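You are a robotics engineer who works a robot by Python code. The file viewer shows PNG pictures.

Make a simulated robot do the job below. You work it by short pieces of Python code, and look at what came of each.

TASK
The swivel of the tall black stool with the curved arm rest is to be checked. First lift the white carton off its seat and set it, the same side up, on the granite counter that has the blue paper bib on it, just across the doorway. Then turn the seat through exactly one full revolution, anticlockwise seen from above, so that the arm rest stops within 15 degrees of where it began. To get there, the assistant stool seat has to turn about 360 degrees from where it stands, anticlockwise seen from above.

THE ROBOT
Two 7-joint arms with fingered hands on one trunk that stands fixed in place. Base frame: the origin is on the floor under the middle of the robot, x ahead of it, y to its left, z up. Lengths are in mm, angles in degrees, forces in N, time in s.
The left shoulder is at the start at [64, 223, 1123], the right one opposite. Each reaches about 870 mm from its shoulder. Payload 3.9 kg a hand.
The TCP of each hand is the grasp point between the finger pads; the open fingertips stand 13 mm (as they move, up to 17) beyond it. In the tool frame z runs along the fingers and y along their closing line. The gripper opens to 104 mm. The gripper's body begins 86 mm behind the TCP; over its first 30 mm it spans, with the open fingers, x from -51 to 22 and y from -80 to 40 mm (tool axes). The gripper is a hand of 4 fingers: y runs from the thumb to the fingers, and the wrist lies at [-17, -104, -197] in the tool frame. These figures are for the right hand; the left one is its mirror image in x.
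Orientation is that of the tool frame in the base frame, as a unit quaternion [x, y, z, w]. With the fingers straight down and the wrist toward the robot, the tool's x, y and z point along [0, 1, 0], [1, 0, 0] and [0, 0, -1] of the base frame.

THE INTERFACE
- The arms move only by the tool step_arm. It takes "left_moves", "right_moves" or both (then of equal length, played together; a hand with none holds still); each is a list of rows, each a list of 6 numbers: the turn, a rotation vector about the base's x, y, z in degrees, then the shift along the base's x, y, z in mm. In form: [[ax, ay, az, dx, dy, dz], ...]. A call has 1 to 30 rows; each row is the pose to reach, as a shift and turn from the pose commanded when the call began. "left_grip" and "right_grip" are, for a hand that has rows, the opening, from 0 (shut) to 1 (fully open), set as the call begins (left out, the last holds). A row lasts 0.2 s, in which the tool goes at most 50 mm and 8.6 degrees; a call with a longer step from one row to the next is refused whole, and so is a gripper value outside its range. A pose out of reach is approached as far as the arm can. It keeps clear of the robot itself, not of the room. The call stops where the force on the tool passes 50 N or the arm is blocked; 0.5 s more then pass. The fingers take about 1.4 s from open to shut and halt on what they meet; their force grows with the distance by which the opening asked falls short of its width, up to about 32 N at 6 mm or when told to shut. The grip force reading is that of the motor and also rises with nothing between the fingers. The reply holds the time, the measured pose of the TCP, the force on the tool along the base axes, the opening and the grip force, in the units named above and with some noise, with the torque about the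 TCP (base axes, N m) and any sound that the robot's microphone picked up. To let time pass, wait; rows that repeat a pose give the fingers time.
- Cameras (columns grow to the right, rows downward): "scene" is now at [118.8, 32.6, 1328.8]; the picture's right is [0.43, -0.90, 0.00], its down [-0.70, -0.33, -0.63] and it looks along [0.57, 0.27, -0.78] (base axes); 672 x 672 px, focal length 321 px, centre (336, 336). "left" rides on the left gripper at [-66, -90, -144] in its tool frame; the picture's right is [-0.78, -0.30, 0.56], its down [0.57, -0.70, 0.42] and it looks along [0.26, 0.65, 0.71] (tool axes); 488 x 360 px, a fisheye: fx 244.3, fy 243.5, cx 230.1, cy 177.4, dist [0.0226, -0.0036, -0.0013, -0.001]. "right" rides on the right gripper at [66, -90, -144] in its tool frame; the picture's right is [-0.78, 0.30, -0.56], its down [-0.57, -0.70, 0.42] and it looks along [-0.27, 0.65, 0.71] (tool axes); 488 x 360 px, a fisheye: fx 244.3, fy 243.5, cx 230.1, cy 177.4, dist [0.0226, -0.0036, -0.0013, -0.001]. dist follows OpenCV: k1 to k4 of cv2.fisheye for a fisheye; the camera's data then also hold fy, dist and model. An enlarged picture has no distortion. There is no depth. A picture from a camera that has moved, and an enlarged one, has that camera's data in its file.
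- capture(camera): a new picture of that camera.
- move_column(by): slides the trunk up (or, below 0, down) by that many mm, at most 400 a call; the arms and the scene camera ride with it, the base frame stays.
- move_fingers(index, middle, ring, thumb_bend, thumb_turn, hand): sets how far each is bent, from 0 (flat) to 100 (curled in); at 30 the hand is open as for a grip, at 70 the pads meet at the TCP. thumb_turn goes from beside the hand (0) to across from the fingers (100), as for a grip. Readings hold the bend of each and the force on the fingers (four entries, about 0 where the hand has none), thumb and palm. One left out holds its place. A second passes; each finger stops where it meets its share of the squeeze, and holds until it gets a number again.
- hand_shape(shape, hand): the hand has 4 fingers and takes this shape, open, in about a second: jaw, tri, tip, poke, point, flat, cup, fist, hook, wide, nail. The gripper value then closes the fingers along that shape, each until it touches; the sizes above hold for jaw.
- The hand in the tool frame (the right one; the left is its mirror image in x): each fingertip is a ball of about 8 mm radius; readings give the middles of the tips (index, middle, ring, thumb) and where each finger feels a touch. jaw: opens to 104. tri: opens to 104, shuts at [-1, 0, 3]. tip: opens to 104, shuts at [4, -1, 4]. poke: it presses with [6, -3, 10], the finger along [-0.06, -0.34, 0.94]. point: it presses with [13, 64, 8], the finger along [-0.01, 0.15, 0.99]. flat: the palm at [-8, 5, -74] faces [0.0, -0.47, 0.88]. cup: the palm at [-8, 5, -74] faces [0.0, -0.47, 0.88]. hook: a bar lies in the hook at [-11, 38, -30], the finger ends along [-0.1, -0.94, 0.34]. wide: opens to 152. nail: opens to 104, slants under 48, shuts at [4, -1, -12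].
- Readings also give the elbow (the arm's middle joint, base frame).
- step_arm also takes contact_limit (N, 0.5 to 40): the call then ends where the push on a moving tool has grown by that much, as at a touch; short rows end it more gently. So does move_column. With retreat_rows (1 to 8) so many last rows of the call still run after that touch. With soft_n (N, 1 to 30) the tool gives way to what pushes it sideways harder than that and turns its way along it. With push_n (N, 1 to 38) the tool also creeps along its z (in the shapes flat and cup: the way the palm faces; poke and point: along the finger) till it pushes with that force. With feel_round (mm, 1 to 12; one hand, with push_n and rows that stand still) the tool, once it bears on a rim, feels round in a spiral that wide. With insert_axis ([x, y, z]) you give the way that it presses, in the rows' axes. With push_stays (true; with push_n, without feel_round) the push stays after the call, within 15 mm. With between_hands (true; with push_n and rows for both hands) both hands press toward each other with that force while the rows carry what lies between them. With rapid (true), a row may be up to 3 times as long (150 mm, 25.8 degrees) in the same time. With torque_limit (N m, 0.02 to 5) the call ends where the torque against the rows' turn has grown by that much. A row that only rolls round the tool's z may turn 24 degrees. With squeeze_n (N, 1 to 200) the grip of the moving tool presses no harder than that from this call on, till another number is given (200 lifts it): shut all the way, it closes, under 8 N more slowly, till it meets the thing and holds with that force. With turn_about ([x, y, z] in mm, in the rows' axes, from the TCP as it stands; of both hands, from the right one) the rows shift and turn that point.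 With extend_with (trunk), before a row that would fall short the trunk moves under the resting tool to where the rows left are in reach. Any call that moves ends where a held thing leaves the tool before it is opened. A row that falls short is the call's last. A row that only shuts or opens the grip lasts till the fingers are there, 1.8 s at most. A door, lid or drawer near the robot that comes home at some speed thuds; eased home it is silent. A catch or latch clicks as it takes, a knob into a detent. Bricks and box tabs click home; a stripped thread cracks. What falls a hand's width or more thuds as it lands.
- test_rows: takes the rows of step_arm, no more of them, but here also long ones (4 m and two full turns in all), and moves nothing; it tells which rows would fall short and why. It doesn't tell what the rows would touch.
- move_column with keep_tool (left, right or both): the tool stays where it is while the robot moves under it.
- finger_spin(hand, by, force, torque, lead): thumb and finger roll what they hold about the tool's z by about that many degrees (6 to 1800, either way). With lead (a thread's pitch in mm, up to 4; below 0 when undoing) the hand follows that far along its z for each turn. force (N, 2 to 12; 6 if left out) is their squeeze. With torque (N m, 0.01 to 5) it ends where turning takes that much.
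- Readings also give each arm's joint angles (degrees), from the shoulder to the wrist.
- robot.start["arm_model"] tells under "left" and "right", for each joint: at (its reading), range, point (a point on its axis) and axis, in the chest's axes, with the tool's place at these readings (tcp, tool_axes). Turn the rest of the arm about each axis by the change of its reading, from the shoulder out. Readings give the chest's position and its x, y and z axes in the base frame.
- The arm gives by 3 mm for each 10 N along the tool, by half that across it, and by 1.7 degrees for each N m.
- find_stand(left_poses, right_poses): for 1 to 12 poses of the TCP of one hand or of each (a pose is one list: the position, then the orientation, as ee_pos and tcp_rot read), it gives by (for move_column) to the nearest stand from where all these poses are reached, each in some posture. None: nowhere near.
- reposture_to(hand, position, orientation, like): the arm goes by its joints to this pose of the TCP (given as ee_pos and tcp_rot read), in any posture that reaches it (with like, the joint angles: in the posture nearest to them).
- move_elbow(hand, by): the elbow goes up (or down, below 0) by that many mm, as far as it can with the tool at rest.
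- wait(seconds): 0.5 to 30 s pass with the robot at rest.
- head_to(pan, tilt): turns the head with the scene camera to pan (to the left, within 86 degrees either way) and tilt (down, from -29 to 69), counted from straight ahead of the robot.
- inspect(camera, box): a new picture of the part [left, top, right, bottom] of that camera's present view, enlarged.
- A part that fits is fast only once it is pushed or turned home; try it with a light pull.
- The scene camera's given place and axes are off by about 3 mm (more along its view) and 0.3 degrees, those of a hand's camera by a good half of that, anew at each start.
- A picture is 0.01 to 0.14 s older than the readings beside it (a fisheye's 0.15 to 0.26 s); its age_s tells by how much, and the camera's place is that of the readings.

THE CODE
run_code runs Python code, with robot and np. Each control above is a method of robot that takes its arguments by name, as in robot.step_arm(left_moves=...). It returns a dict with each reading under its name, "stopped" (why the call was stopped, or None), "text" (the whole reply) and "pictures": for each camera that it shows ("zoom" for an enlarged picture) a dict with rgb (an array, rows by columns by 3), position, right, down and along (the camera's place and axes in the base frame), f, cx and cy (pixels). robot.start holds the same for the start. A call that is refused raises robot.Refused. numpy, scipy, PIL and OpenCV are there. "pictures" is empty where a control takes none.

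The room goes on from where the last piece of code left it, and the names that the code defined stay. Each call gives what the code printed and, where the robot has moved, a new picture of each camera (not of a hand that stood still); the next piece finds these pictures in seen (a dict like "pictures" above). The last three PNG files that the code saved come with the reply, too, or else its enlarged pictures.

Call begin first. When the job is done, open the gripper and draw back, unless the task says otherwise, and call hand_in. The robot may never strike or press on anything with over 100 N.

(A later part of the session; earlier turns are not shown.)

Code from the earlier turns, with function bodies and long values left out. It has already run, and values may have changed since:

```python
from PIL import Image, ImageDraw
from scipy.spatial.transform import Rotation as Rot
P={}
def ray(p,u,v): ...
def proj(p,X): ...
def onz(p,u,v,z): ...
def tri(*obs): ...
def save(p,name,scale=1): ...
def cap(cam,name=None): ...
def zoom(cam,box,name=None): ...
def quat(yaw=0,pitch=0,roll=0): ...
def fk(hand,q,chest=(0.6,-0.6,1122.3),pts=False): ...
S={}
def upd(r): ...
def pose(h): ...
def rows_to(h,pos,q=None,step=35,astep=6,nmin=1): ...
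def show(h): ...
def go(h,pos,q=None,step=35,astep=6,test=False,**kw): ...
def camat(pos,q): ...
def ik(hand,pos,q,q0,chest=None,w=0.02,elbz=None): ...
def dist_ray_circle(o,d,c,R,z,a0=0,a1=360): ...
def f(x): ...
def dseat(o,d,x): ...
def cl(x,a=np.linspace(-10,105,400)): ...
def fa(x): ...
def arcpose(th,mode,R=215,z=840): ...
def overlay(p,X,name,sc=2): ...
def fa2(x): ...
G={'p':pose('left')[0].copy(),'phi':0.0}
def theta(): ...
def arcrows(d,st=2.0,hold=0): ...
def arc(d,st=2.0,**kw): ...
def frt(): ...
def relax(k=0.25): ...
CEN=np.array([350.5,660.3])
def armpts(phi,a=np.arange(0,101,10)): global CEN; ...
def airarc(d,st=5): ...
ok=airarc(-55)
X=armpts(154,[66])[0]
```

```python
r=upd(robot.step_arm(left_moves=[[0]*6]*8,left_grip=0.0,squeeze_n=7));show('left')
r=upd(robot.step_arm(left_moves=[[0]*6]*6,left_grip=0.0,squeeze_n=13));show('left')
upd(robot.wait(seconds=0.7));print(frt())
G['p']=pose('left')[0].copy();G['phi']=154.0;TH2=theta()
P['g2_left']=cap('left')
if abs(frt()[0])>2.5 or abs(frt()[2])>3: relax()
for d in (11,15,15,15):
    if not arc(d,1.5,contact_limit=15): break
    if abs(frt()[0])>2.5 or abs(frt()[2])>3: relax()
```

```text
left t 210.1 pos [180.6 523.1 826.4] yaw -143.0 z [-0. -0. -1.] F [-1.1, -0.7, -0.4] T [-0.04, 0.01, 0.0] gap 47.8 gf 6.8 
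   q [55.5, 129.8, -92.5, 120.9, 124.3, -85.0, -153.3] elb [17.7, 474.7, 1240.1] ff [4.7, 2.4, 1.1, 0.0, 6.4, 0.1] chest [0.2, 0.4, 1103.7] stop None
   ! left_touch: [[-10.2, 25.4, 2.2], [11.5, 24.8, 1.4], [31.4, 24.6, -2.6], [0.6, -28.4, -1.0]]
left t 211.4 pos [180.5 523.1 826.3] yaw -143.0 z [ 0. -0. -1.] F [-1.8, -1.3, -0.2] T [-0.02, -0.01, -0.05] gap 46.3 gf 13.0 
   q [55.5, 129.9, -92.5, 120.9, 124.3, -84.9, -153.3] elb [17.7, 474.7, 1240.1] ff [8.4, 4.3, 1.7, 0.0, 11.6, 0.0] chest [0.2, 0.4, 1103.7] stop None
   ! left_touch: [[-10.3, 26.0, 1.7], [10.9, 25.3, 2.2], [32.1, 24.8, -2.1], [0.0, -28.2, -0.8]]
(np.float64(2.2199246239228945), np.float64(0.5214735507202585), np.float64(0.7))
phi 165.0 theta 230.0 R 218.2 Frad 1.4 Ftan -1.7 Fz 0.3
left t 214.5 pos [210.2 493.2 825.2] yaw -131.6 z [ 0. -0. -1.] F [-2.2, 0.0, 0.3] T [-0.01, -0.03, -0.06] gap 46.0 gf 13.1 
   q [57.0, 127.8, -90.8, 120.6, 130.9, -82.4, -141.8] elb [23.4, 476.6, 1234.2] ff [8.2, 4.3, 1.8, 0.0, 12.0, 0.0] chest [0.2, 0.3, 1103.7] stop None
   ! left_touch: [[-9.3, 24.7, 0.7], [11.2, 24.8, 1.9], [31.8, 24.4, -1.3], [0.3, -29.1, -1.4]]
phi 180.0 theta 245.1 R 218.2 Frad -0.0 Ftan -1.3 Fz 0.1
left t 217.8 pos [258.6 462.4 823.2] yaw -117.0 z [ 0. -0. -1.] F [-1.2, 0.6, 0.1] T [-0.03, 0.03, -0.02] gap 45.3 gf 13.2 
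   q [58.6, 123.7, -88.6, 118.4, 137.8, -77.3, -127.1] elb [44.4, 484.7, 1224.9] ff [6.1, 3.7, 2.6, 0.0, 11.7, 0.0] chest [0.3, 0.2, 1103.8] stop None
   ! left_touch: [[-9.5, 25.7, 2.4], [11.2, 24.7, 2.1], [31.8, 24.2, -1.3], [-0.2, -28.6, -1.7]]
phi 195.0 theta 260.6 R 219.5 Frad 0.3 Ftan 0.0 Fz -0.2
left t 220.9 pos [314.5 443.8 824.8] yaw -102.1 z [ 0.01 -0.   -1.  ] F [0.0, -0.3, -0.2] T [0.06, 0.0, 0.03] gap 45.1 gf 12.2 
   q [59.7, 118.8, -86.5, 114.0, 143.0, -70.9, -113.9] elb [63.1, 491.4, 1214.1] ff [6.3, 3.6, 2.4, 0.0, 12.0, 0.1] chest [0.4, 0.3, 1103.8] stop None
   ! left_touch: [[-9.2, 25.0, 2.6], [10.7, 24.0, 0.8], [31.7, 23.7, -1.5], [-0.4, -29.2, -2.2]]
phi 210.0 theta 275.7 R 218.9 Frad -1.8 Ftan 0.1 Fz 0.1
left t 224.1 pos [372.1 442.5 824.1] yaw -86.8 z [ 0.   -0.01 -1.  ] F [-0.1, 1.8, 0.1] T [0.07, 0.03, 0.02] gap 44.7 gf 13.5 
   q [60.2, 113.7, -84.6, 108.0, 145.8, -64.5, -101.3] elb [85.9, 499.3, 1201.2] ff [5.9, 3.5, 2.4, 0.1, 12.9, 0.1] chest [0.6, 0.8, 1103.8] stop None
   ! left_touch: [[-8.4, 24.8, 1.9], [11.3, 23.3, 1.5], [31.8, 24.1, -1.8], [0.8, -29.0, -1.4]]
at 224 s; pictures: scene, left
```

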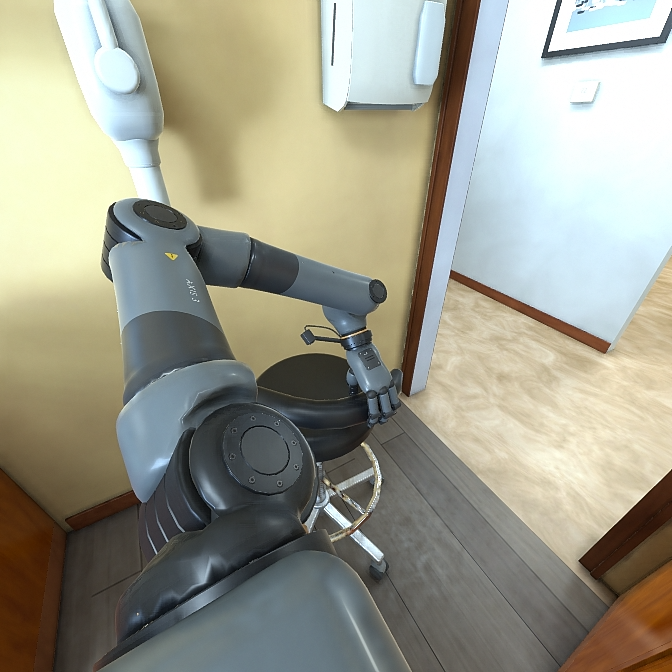

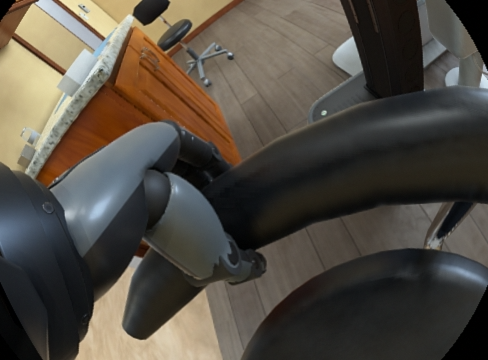

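```python
for d in (15,)*6:
    if not arc(d,1.5,contact_limit=15): break
    if abs(frt()[0])>2.5 or abs(frt()[2])>3: relax()
print(robot.test_rows(left_moves=arcrows(360-G['phi'],3))['text'])
```

```text
phi 225.0 theta 290.1 R 219.0 Frad -2.5 Ftan -1.2 Fz 0.1
left t 227.4 pos [425.9 454.7 825.8] yaw -71.7 z [-0. -0. -1.] F [-2.0, 1.9, 0.1] T [0.03, 0.04, -0.04] gap 44.7 gf 13.2 
   q [60.3, 108.6, -83.0, 100.8, 146.4, -58.3, -89.1] elb [110.5, 499.7, 1192.7] ff [6.0, 3.2, 2.0, 0.0, 13.5, 0.0] chest [0.4, 0.8, 1103.7] stop None
   ! left_touch: [[-8.7, 23.5, 1.4], [10.9, 24.3, 2.4], [31.4, 23.6, -1.2], [-0.5, -29.4, -1.8]]
phi 240.0 theta 305.1 R 218.3 Frad -3.3 Ftan -1.2 Fz 0.2
left t 230.5 pos [476.  481.7 824.1] yaw -57.0 z [ 0.   -0.01 -1.  ] F [-2.9, 2.0, 0.2] T [0.02, 0.04, -0.01] gap 44.3 gf 13.2 
   q [60.2, 103.7, -81.9, 92.5, 145.6, -52.8, -78.1] elb [128.8, 497.9, 1178.6] ff [5.0, 2.9, 2.3, 0.1, 12.8, 0.0] chest [0.2, 0.7, 1103.8] stop None
   ! left_touch: [[-8.8, 24.3, 0.4], [10.9, 22.9, 0.8], [32.2, 24.7, -1.5], [-0.5, -30.3, -1.3]]
  relax [-0.47  0.68  0.  ] -> [-1.7 -0.2  0.1]
phi 255.0 theta 320.2 R 218.2 Frad -2.0 Ftan -0.4 Fz 0.5
left t 234.4 pos [518.1 520.6 823.5] yaw -41.7 z [-0. -0. -1.] F [-1.8, 1.0, 0.5] T [0.0, 0.0, -0.02] gap 44.5 gf 12.6 
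   q [60.2, 99.2, -81.5, 83.8, 142.8, -47.9, -66.1] elb [151.8, 498.6, 1166.5] ff [5.6, 3.1, 2.1, 0.1, 12.9, 0.0] chest [0.3, 0.7, 1103.8] stop None
   ! left_touch: [[-9.1, 25.3, 1.2], [10.6, 24.3, 1.0], [32.1, 23.9, -2.5], [0.3, -29.5, -2.1]]
phi 270.0 theta 334.9 R 219.3 Frad -2.6 Ftan -1.3 Fz 0.3
left t 237.6 pos [549.1 567.4 824. ] yaw -27.1 z [-0. -0. -1.] F [-2.9, -0.1, 0.3] T [-0.01, 0.02, -0.07] gap 44.4 gf 13.2 
   q [65.3, 95.1, -87.6, 74.4, 141.5, -43.6, -56.0] elb [172.9, 492.7, 1158.9] ff [5.4, 2.7, 2.3, 0.0, 12.7, 0.1] chest [0.6, 0.0, 1102.5] stop None
   ! left_touch: [[-8.8, 24.7, 0.4], [11.1, 23.2, 1.0], [31.3, 24.1, -2.0], [-0.2, -28.8, -2.8]]
  relax [-0.59  0.27  0.  ] -> [-2.7 -0.8 -0.2]
phi 285.0 theta 350.0 R 217.7 Frad -1.3 Ftan 0.5 Fz 0.4
left t 242.0 pos [564.9 622.5 822.6] yaw -12.0 z [ 0. -0. -1.] F [-1.2, 0.7, 0.4] T [0.01, -0.03, -0.04] gap 44.7 gf 12.7 
   q [64.7, 91.6, -88.3, 65.5, 137.8, -39.8, -44.1] elb [187.2, 491.9, 1148.0] ff [6.0, 3.5, 2.0, 0.1, 12.7, 0.0] chest [1.0, 0.2, 1102.5] stop None
   ! left_touch: [[-10.1, 25.3, 0.7], [11.2, 23.9, 1.4], [31.7, 24.4, -1.8], [0.1, -28.6, -1.5]]
phi 300.0 theta 4.6 R 217.0 Frad -2.6 Ftan 0.4 Fz 0.2
left t 245.4 pos [566.8 677.6 824.2] yaw 3.1 z [-0.  0. -1.] F [-2.6, 0.2, 0.2] T [0.02, 0.01, -0.01] gap 44.0 gf 13.3 
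   q [67.1, 87.8, -93.9, 55.9, 136.0, -37.0, -32.6] elb [203.5, 486.6, 1142.3] ff [6.0, 3.3, 2.0, 0.0, 12.4, 0.0] chest [0.7, 0.8, 1099.4] stop None
   ! left_touch: [[-9.3, 25.6, 1.4], [11.1, 23.7, 1.1], [31.9, 23.8, -1.2], [0.1, -29.0, -3.4]]
  relax [-0.64 -0.05  0.  ] -> [-2.8  0.9 -1.5]
every row is in reach
left fingertips at the last pose, as now bent (base frame): [[465.0, 877.0, 822.0], [447.0, 886.0, 821.0], [428.0, 897.0, 826.0], [428.0, 826.0, 822.0]]
at 247 s; pictures: scene, left
```

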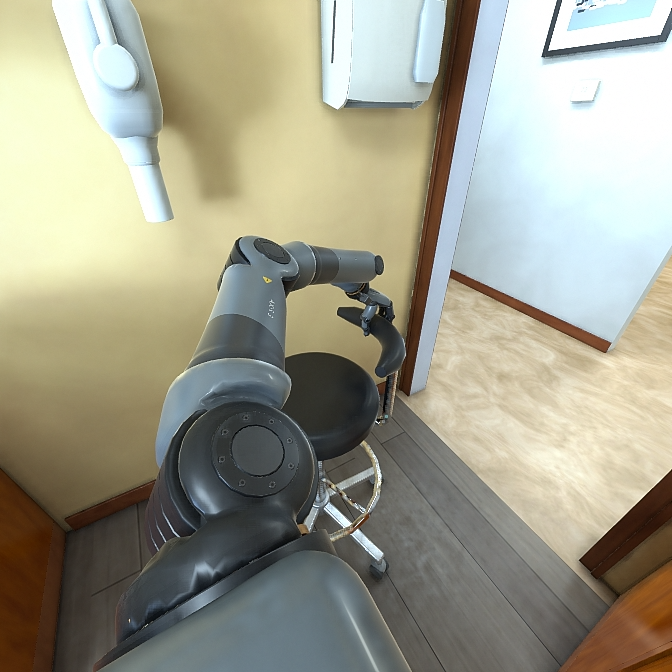

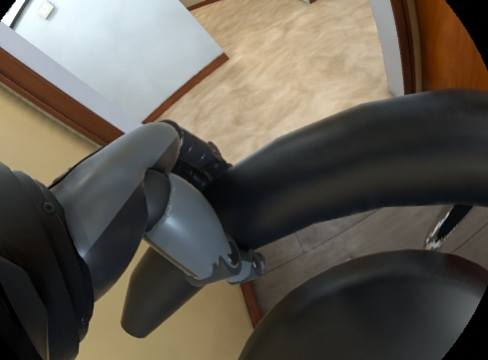

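```python
for d in (15,)*4:
    if not arc(d,1.5,contact_limit=15): break
    if abs(frt()[0])>2.5 or abs(frt()[2])>3: relax()
upd(robot.wait(seconds=0.5))
zz=zoom('scene',[255,275,395,415],'end_arm')
EA=np.array([550.0,638.9,865.3])
def overlay2(p,X,name,sc=1): overlay(p,X,name,sc)
overlay(zz,[EA,Rot.from_euler('z',5,degrees=True).apply(EA-np.r_[CEN,0])+np.r_[CEN,0],Rot.from_euler('z',-5,degrees=True).apply(EA-np.r_[CEN,0])+np.r_[CEN,0]],'a.png',1)
print(proj(P['ref_arm'],EA),proj(zz,EA))
```

```text
phi 315.0 theta 19.7 R 216.9 Frad -1.9 Ftan -0.3 Fz -3.4
left t 250.8 pos [554.7 733.5 823.3] yaw 17.8 z [-0.  0. -1.] F [-1.7, -0.9, -3.4] T [-0.02, -0.02, -0.03] gap 43.6 gf 13.4 
   q [65.8, 84.7, -95.8, 46.7, 132.5, -35.5, -19.9] elb [212.4, 479.8, 1131.8] ff [6.4, 3.1, 2.0, 0.1, 12.7, 0.0] chest [1.0, 1.1, 1099.3] stop None
   ! left_touch: [[-9.8, 24.9, 1.2], [11.1, 24.1, 1.8], [32.1, 25.2, -2.4], [0.1, -29.2, -3.1]]
  relax [-0.45 -0.16 -0.85] -> [-1.6 -0.2 -2.8]
phi 330.0 theta 34.6 R 216.5 Frad 1.3 Ftan 0.5 Fz -1.7
left t 256.2 pos [528.7 783.2 823.7] yaw 33.0 z [-0.  0. -1.] F [0.8, 1.1, -1.7] T [-0.05, 0.01, 0.01] gap 43.4 gf 13.3 
   q [67.3, 83.2, -104.5, 41.4, 131.4, -32.5, -5.4] elb [218.5, 478.5, 1129.2] ff [7.4, 4.9, 2.1, 0.0, 12.0, 0.0] chest [0.8, 1.8, 1100.3] stop None
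   ! left_touch: [[-10.7, 25.6, 0.1], [10.9, 25.1, 1.6], [31.6, 25.9, -2.5], [1.1, -28.1, -3.2]]
phi 345.0 theta 49.3 R 216.8 Frad 1.3 Ftan -1.9 Fz -3.6
left t 259.6 pos [491.9 824.6 823.1] yaw 47.9 z [ 0.01  0.   -1.  ] F [2.3, -0.3, -3.6] T [-0.02, 0.03, -0.01] gap 43.2 gf 12.8 
   q [67.1, 83.6, -111.4, 39.9, 127.0, -30.3, 12.5] elb [215.8, 480.2, 1123.4] ff [7.5, 4.8, 2.0, 0.0, 12.2, 0.0] chest [0.8, 1.9, 1100.4] stop None
   ! left_touch: [[-10.0, 25.7, 0.1], [10.8, 25.1, 1.3], [31.7, 24.8, -2.3], [-0.1, -27.6, -2.5]]
  relax [ 0.21  0.24 -0.9 ] -> [ 1.1 -0.6 -1.5]
phi 360.0 theta 64.8 R 216.4 Frad 1.1 Ftan -1.0 Fz -1.4
left t 264.3 pos [442.7 856.1 823.2] yaw 63.1 z [ 0. -0. -1.] F [1.4, 0.6, -1.4] T [0.03, 0.01, -0.02] gap 43.5 gf 13.1 
   q [70.8, 84.9, -125.2, 41.8, 124.7, -28.9, 32.1] elb [209.4, 482.2, 1135.4] ff [7.4, 3.8, 2.2, 0.0, 11.7, 0.0] chest [0.5, 1.2, 1100.9] stop None
   ! left_touch: [[-10.6, 26.1, 1.0], [11.2, 23.7, 0.5], [31.7, 24.7, -2.3], [-0.2, -27.6, -3.5]]
[[592.37 252.03]] [[592.54 241.73]]
at 265 s; pictures: scene, left, a.png
```

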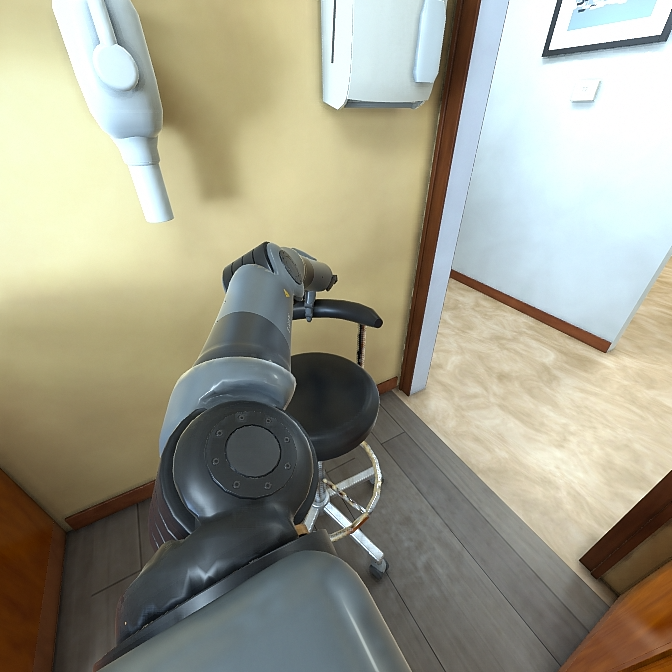

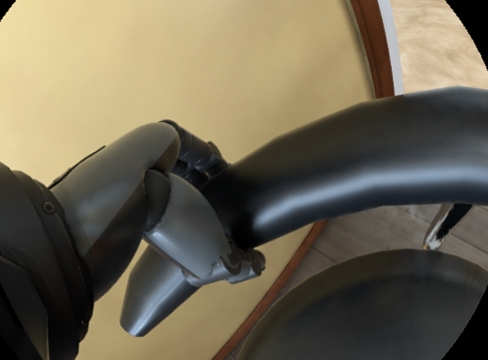

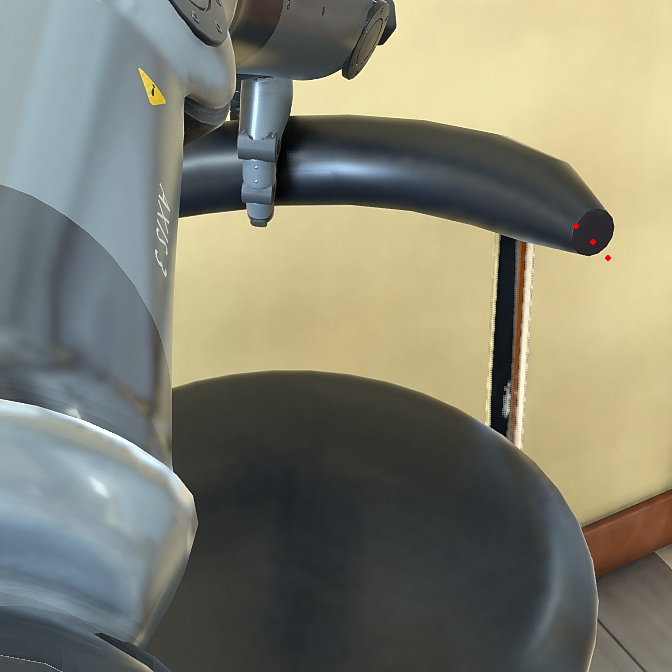

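```python
r=upd(robot.step_arm(left_moves=[[0]*6]*8,left_grip=1.0));show('left')
p0,_=pose('left')
go('left',p0+[0,0,60],step=8,contact_limit=5)
go('left',p0+[0,-10,170],step=20)
upd(robot.move_column(by=1122.3-S['chest position'][2]))
t=go('left',[340,504,1085],quat(0),test=True);print(t)
if 'every row' in t: go('left',[340,504,1085],quat(0),step=25,astep=5)
```

```text
left t 272.0 pos [443.2 856.2 823.4] yaw 63.1 z [ 0. -0. -1.] F [-0.4, -0.1, 0.4] T [-0.01, 0.01, 0.01] gap 95.8 gf 0.0 
   q [70.3, 84.6, -124.8, 41.4, 124.9, -29.0, 31.9] elb [209.2, 484.7, 1132.0] ff [0.0, 0.0, 0.1, 0.0, 0.0, 0.1] chest [0.1, 1.0, 1101.0] stop None
left t 275.0 pos [443.8 855.2 884. ] yaw 63.1 z [ 0. -0. -1.] F [-0.3, -1.5, -1.1] T [-0.01, 0.01, 0.02] gap 95.8 gf 0.2 
   q [78.0, 92.0, -120.6, 47.5, 112.4, -35.5, 35.4] elb [185.5, 490.5, 1163.8] ff [0.0, 0.0, 0.1, 0.0, 0.0, 0.0] chest [0.3, -1.6, 1101.9] stop None
left t 276.8 pos [443.3 845.9 993.4] yaw 63.1 z [ 0. -0. -1.] F [-0.8, 0.1, 0.7] T [0.0, 0.0, -0.02] gap 95.8 gf 0.1 
   q [92.9, 100.2, -115.2, 52.2, 98.3, -50.5, 35.5] elb [151.5, 492.4, 1198.8] ff [0.1, 0.1, 0.0, 0.0, 0.0, 0.0] chest [0.3, -1.8, 1101.9] stop None
every row is in reach
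left fingertips at the last pose, as now bent (base frame): [[399.0, 491.0, 1082.0], [400.0, 514.0, 1081.0], [401.0, 538.0, 1084.0], [281.0, 503.0, 1084.0]]
left t 283.7 pos [ 340.2  501.5 1086. ] yaw -0.2 z [ 0.    0.01 -1.  ] F [0.5, 0.5, 0.3] T [0.03, 0.02, -0.03] gap 95.8 gf 0.1 
   q [-25.9, 62.5, 68.1, 129.8, 88.0, -99.3, 9.9] elb [-9.3, 487.5, 1029.0] ff [0.1, 0.0, 0.1, 0.0, 0.0, 0.0] chest [-0.4, -0.6, 1122.8] stop None
at 284 s; pictures: scene, right, left
```

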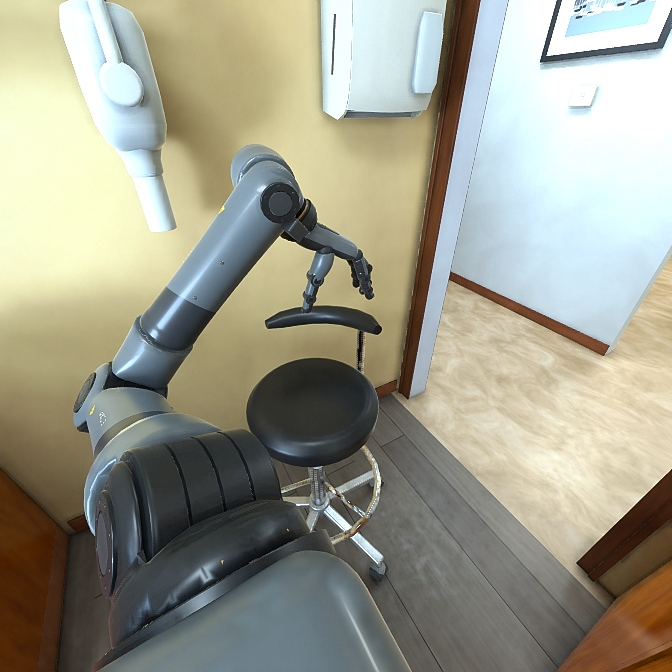

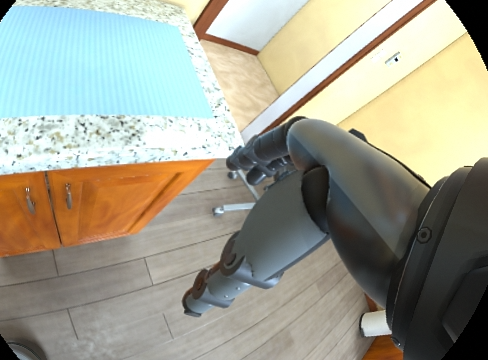

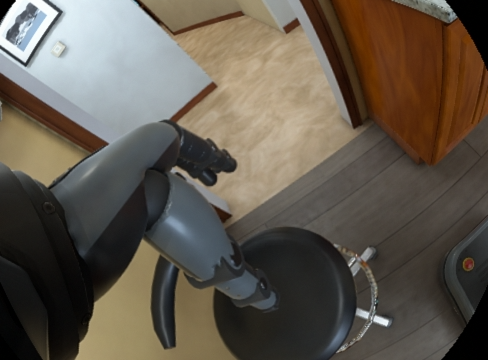

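```python
upd(robot.wait(seconds=3))
a=zoom('scene',[255,280,395,420],'fin_arm');b=zoom('scene',[260,440,410,590],'fin_base')
Image.fromarray(np.hstack([((a['rgb'].astype(int)+P['ref_arm']['rgb'])//2).astype('uint8'),((b['rgb'].astype(int)+P['ref_base']['rgb'])//2).astype('uint8')])).save('a.png')
save(a,'b.png')
upd(robot.head_to(pan=5,tilt=38))
```

```text
at 292 s; pictures: scene, a.png, b.png
```

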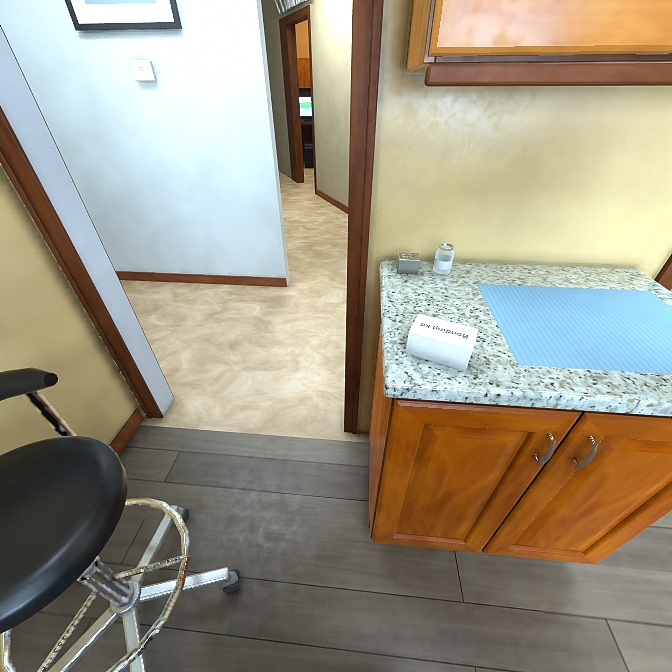

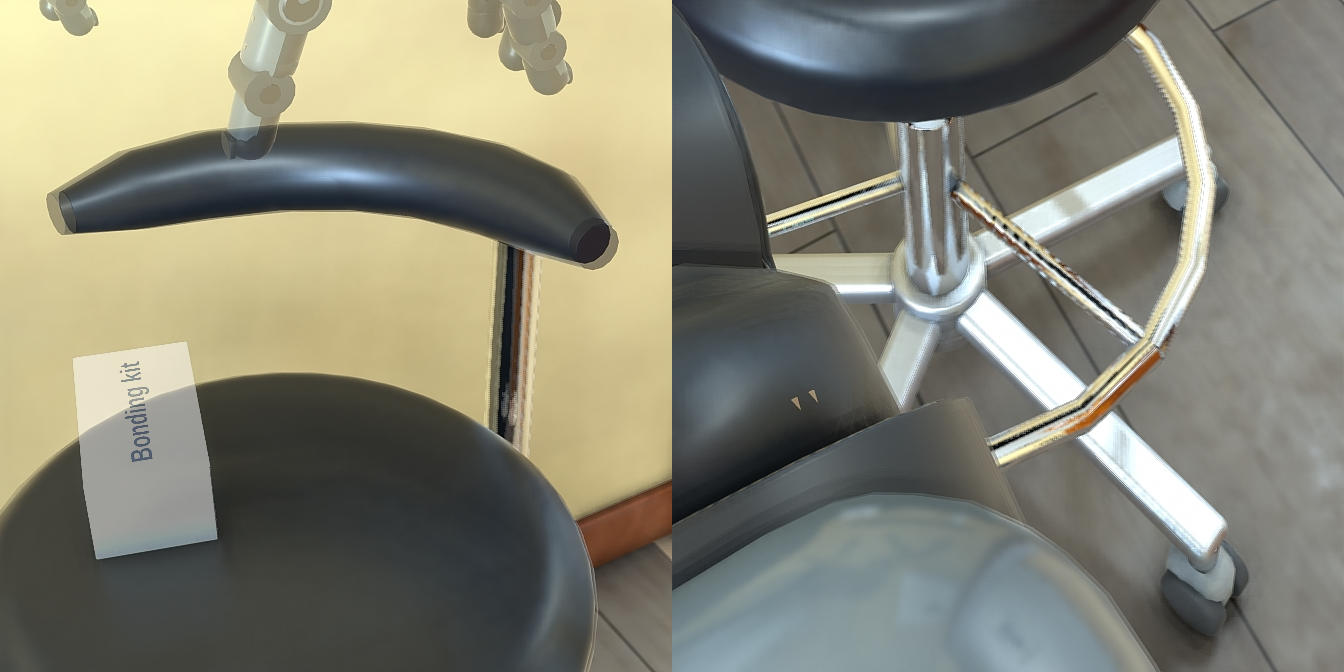

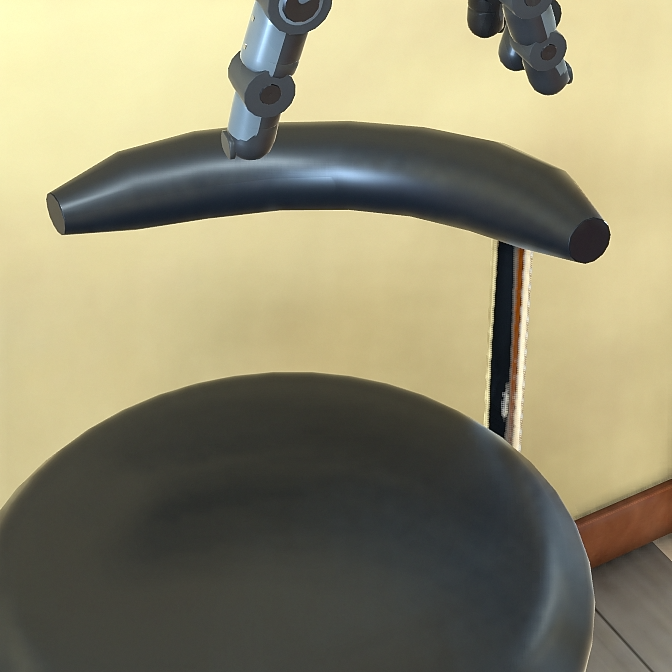

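Request:
hand_in()

```text
Handed in.
```

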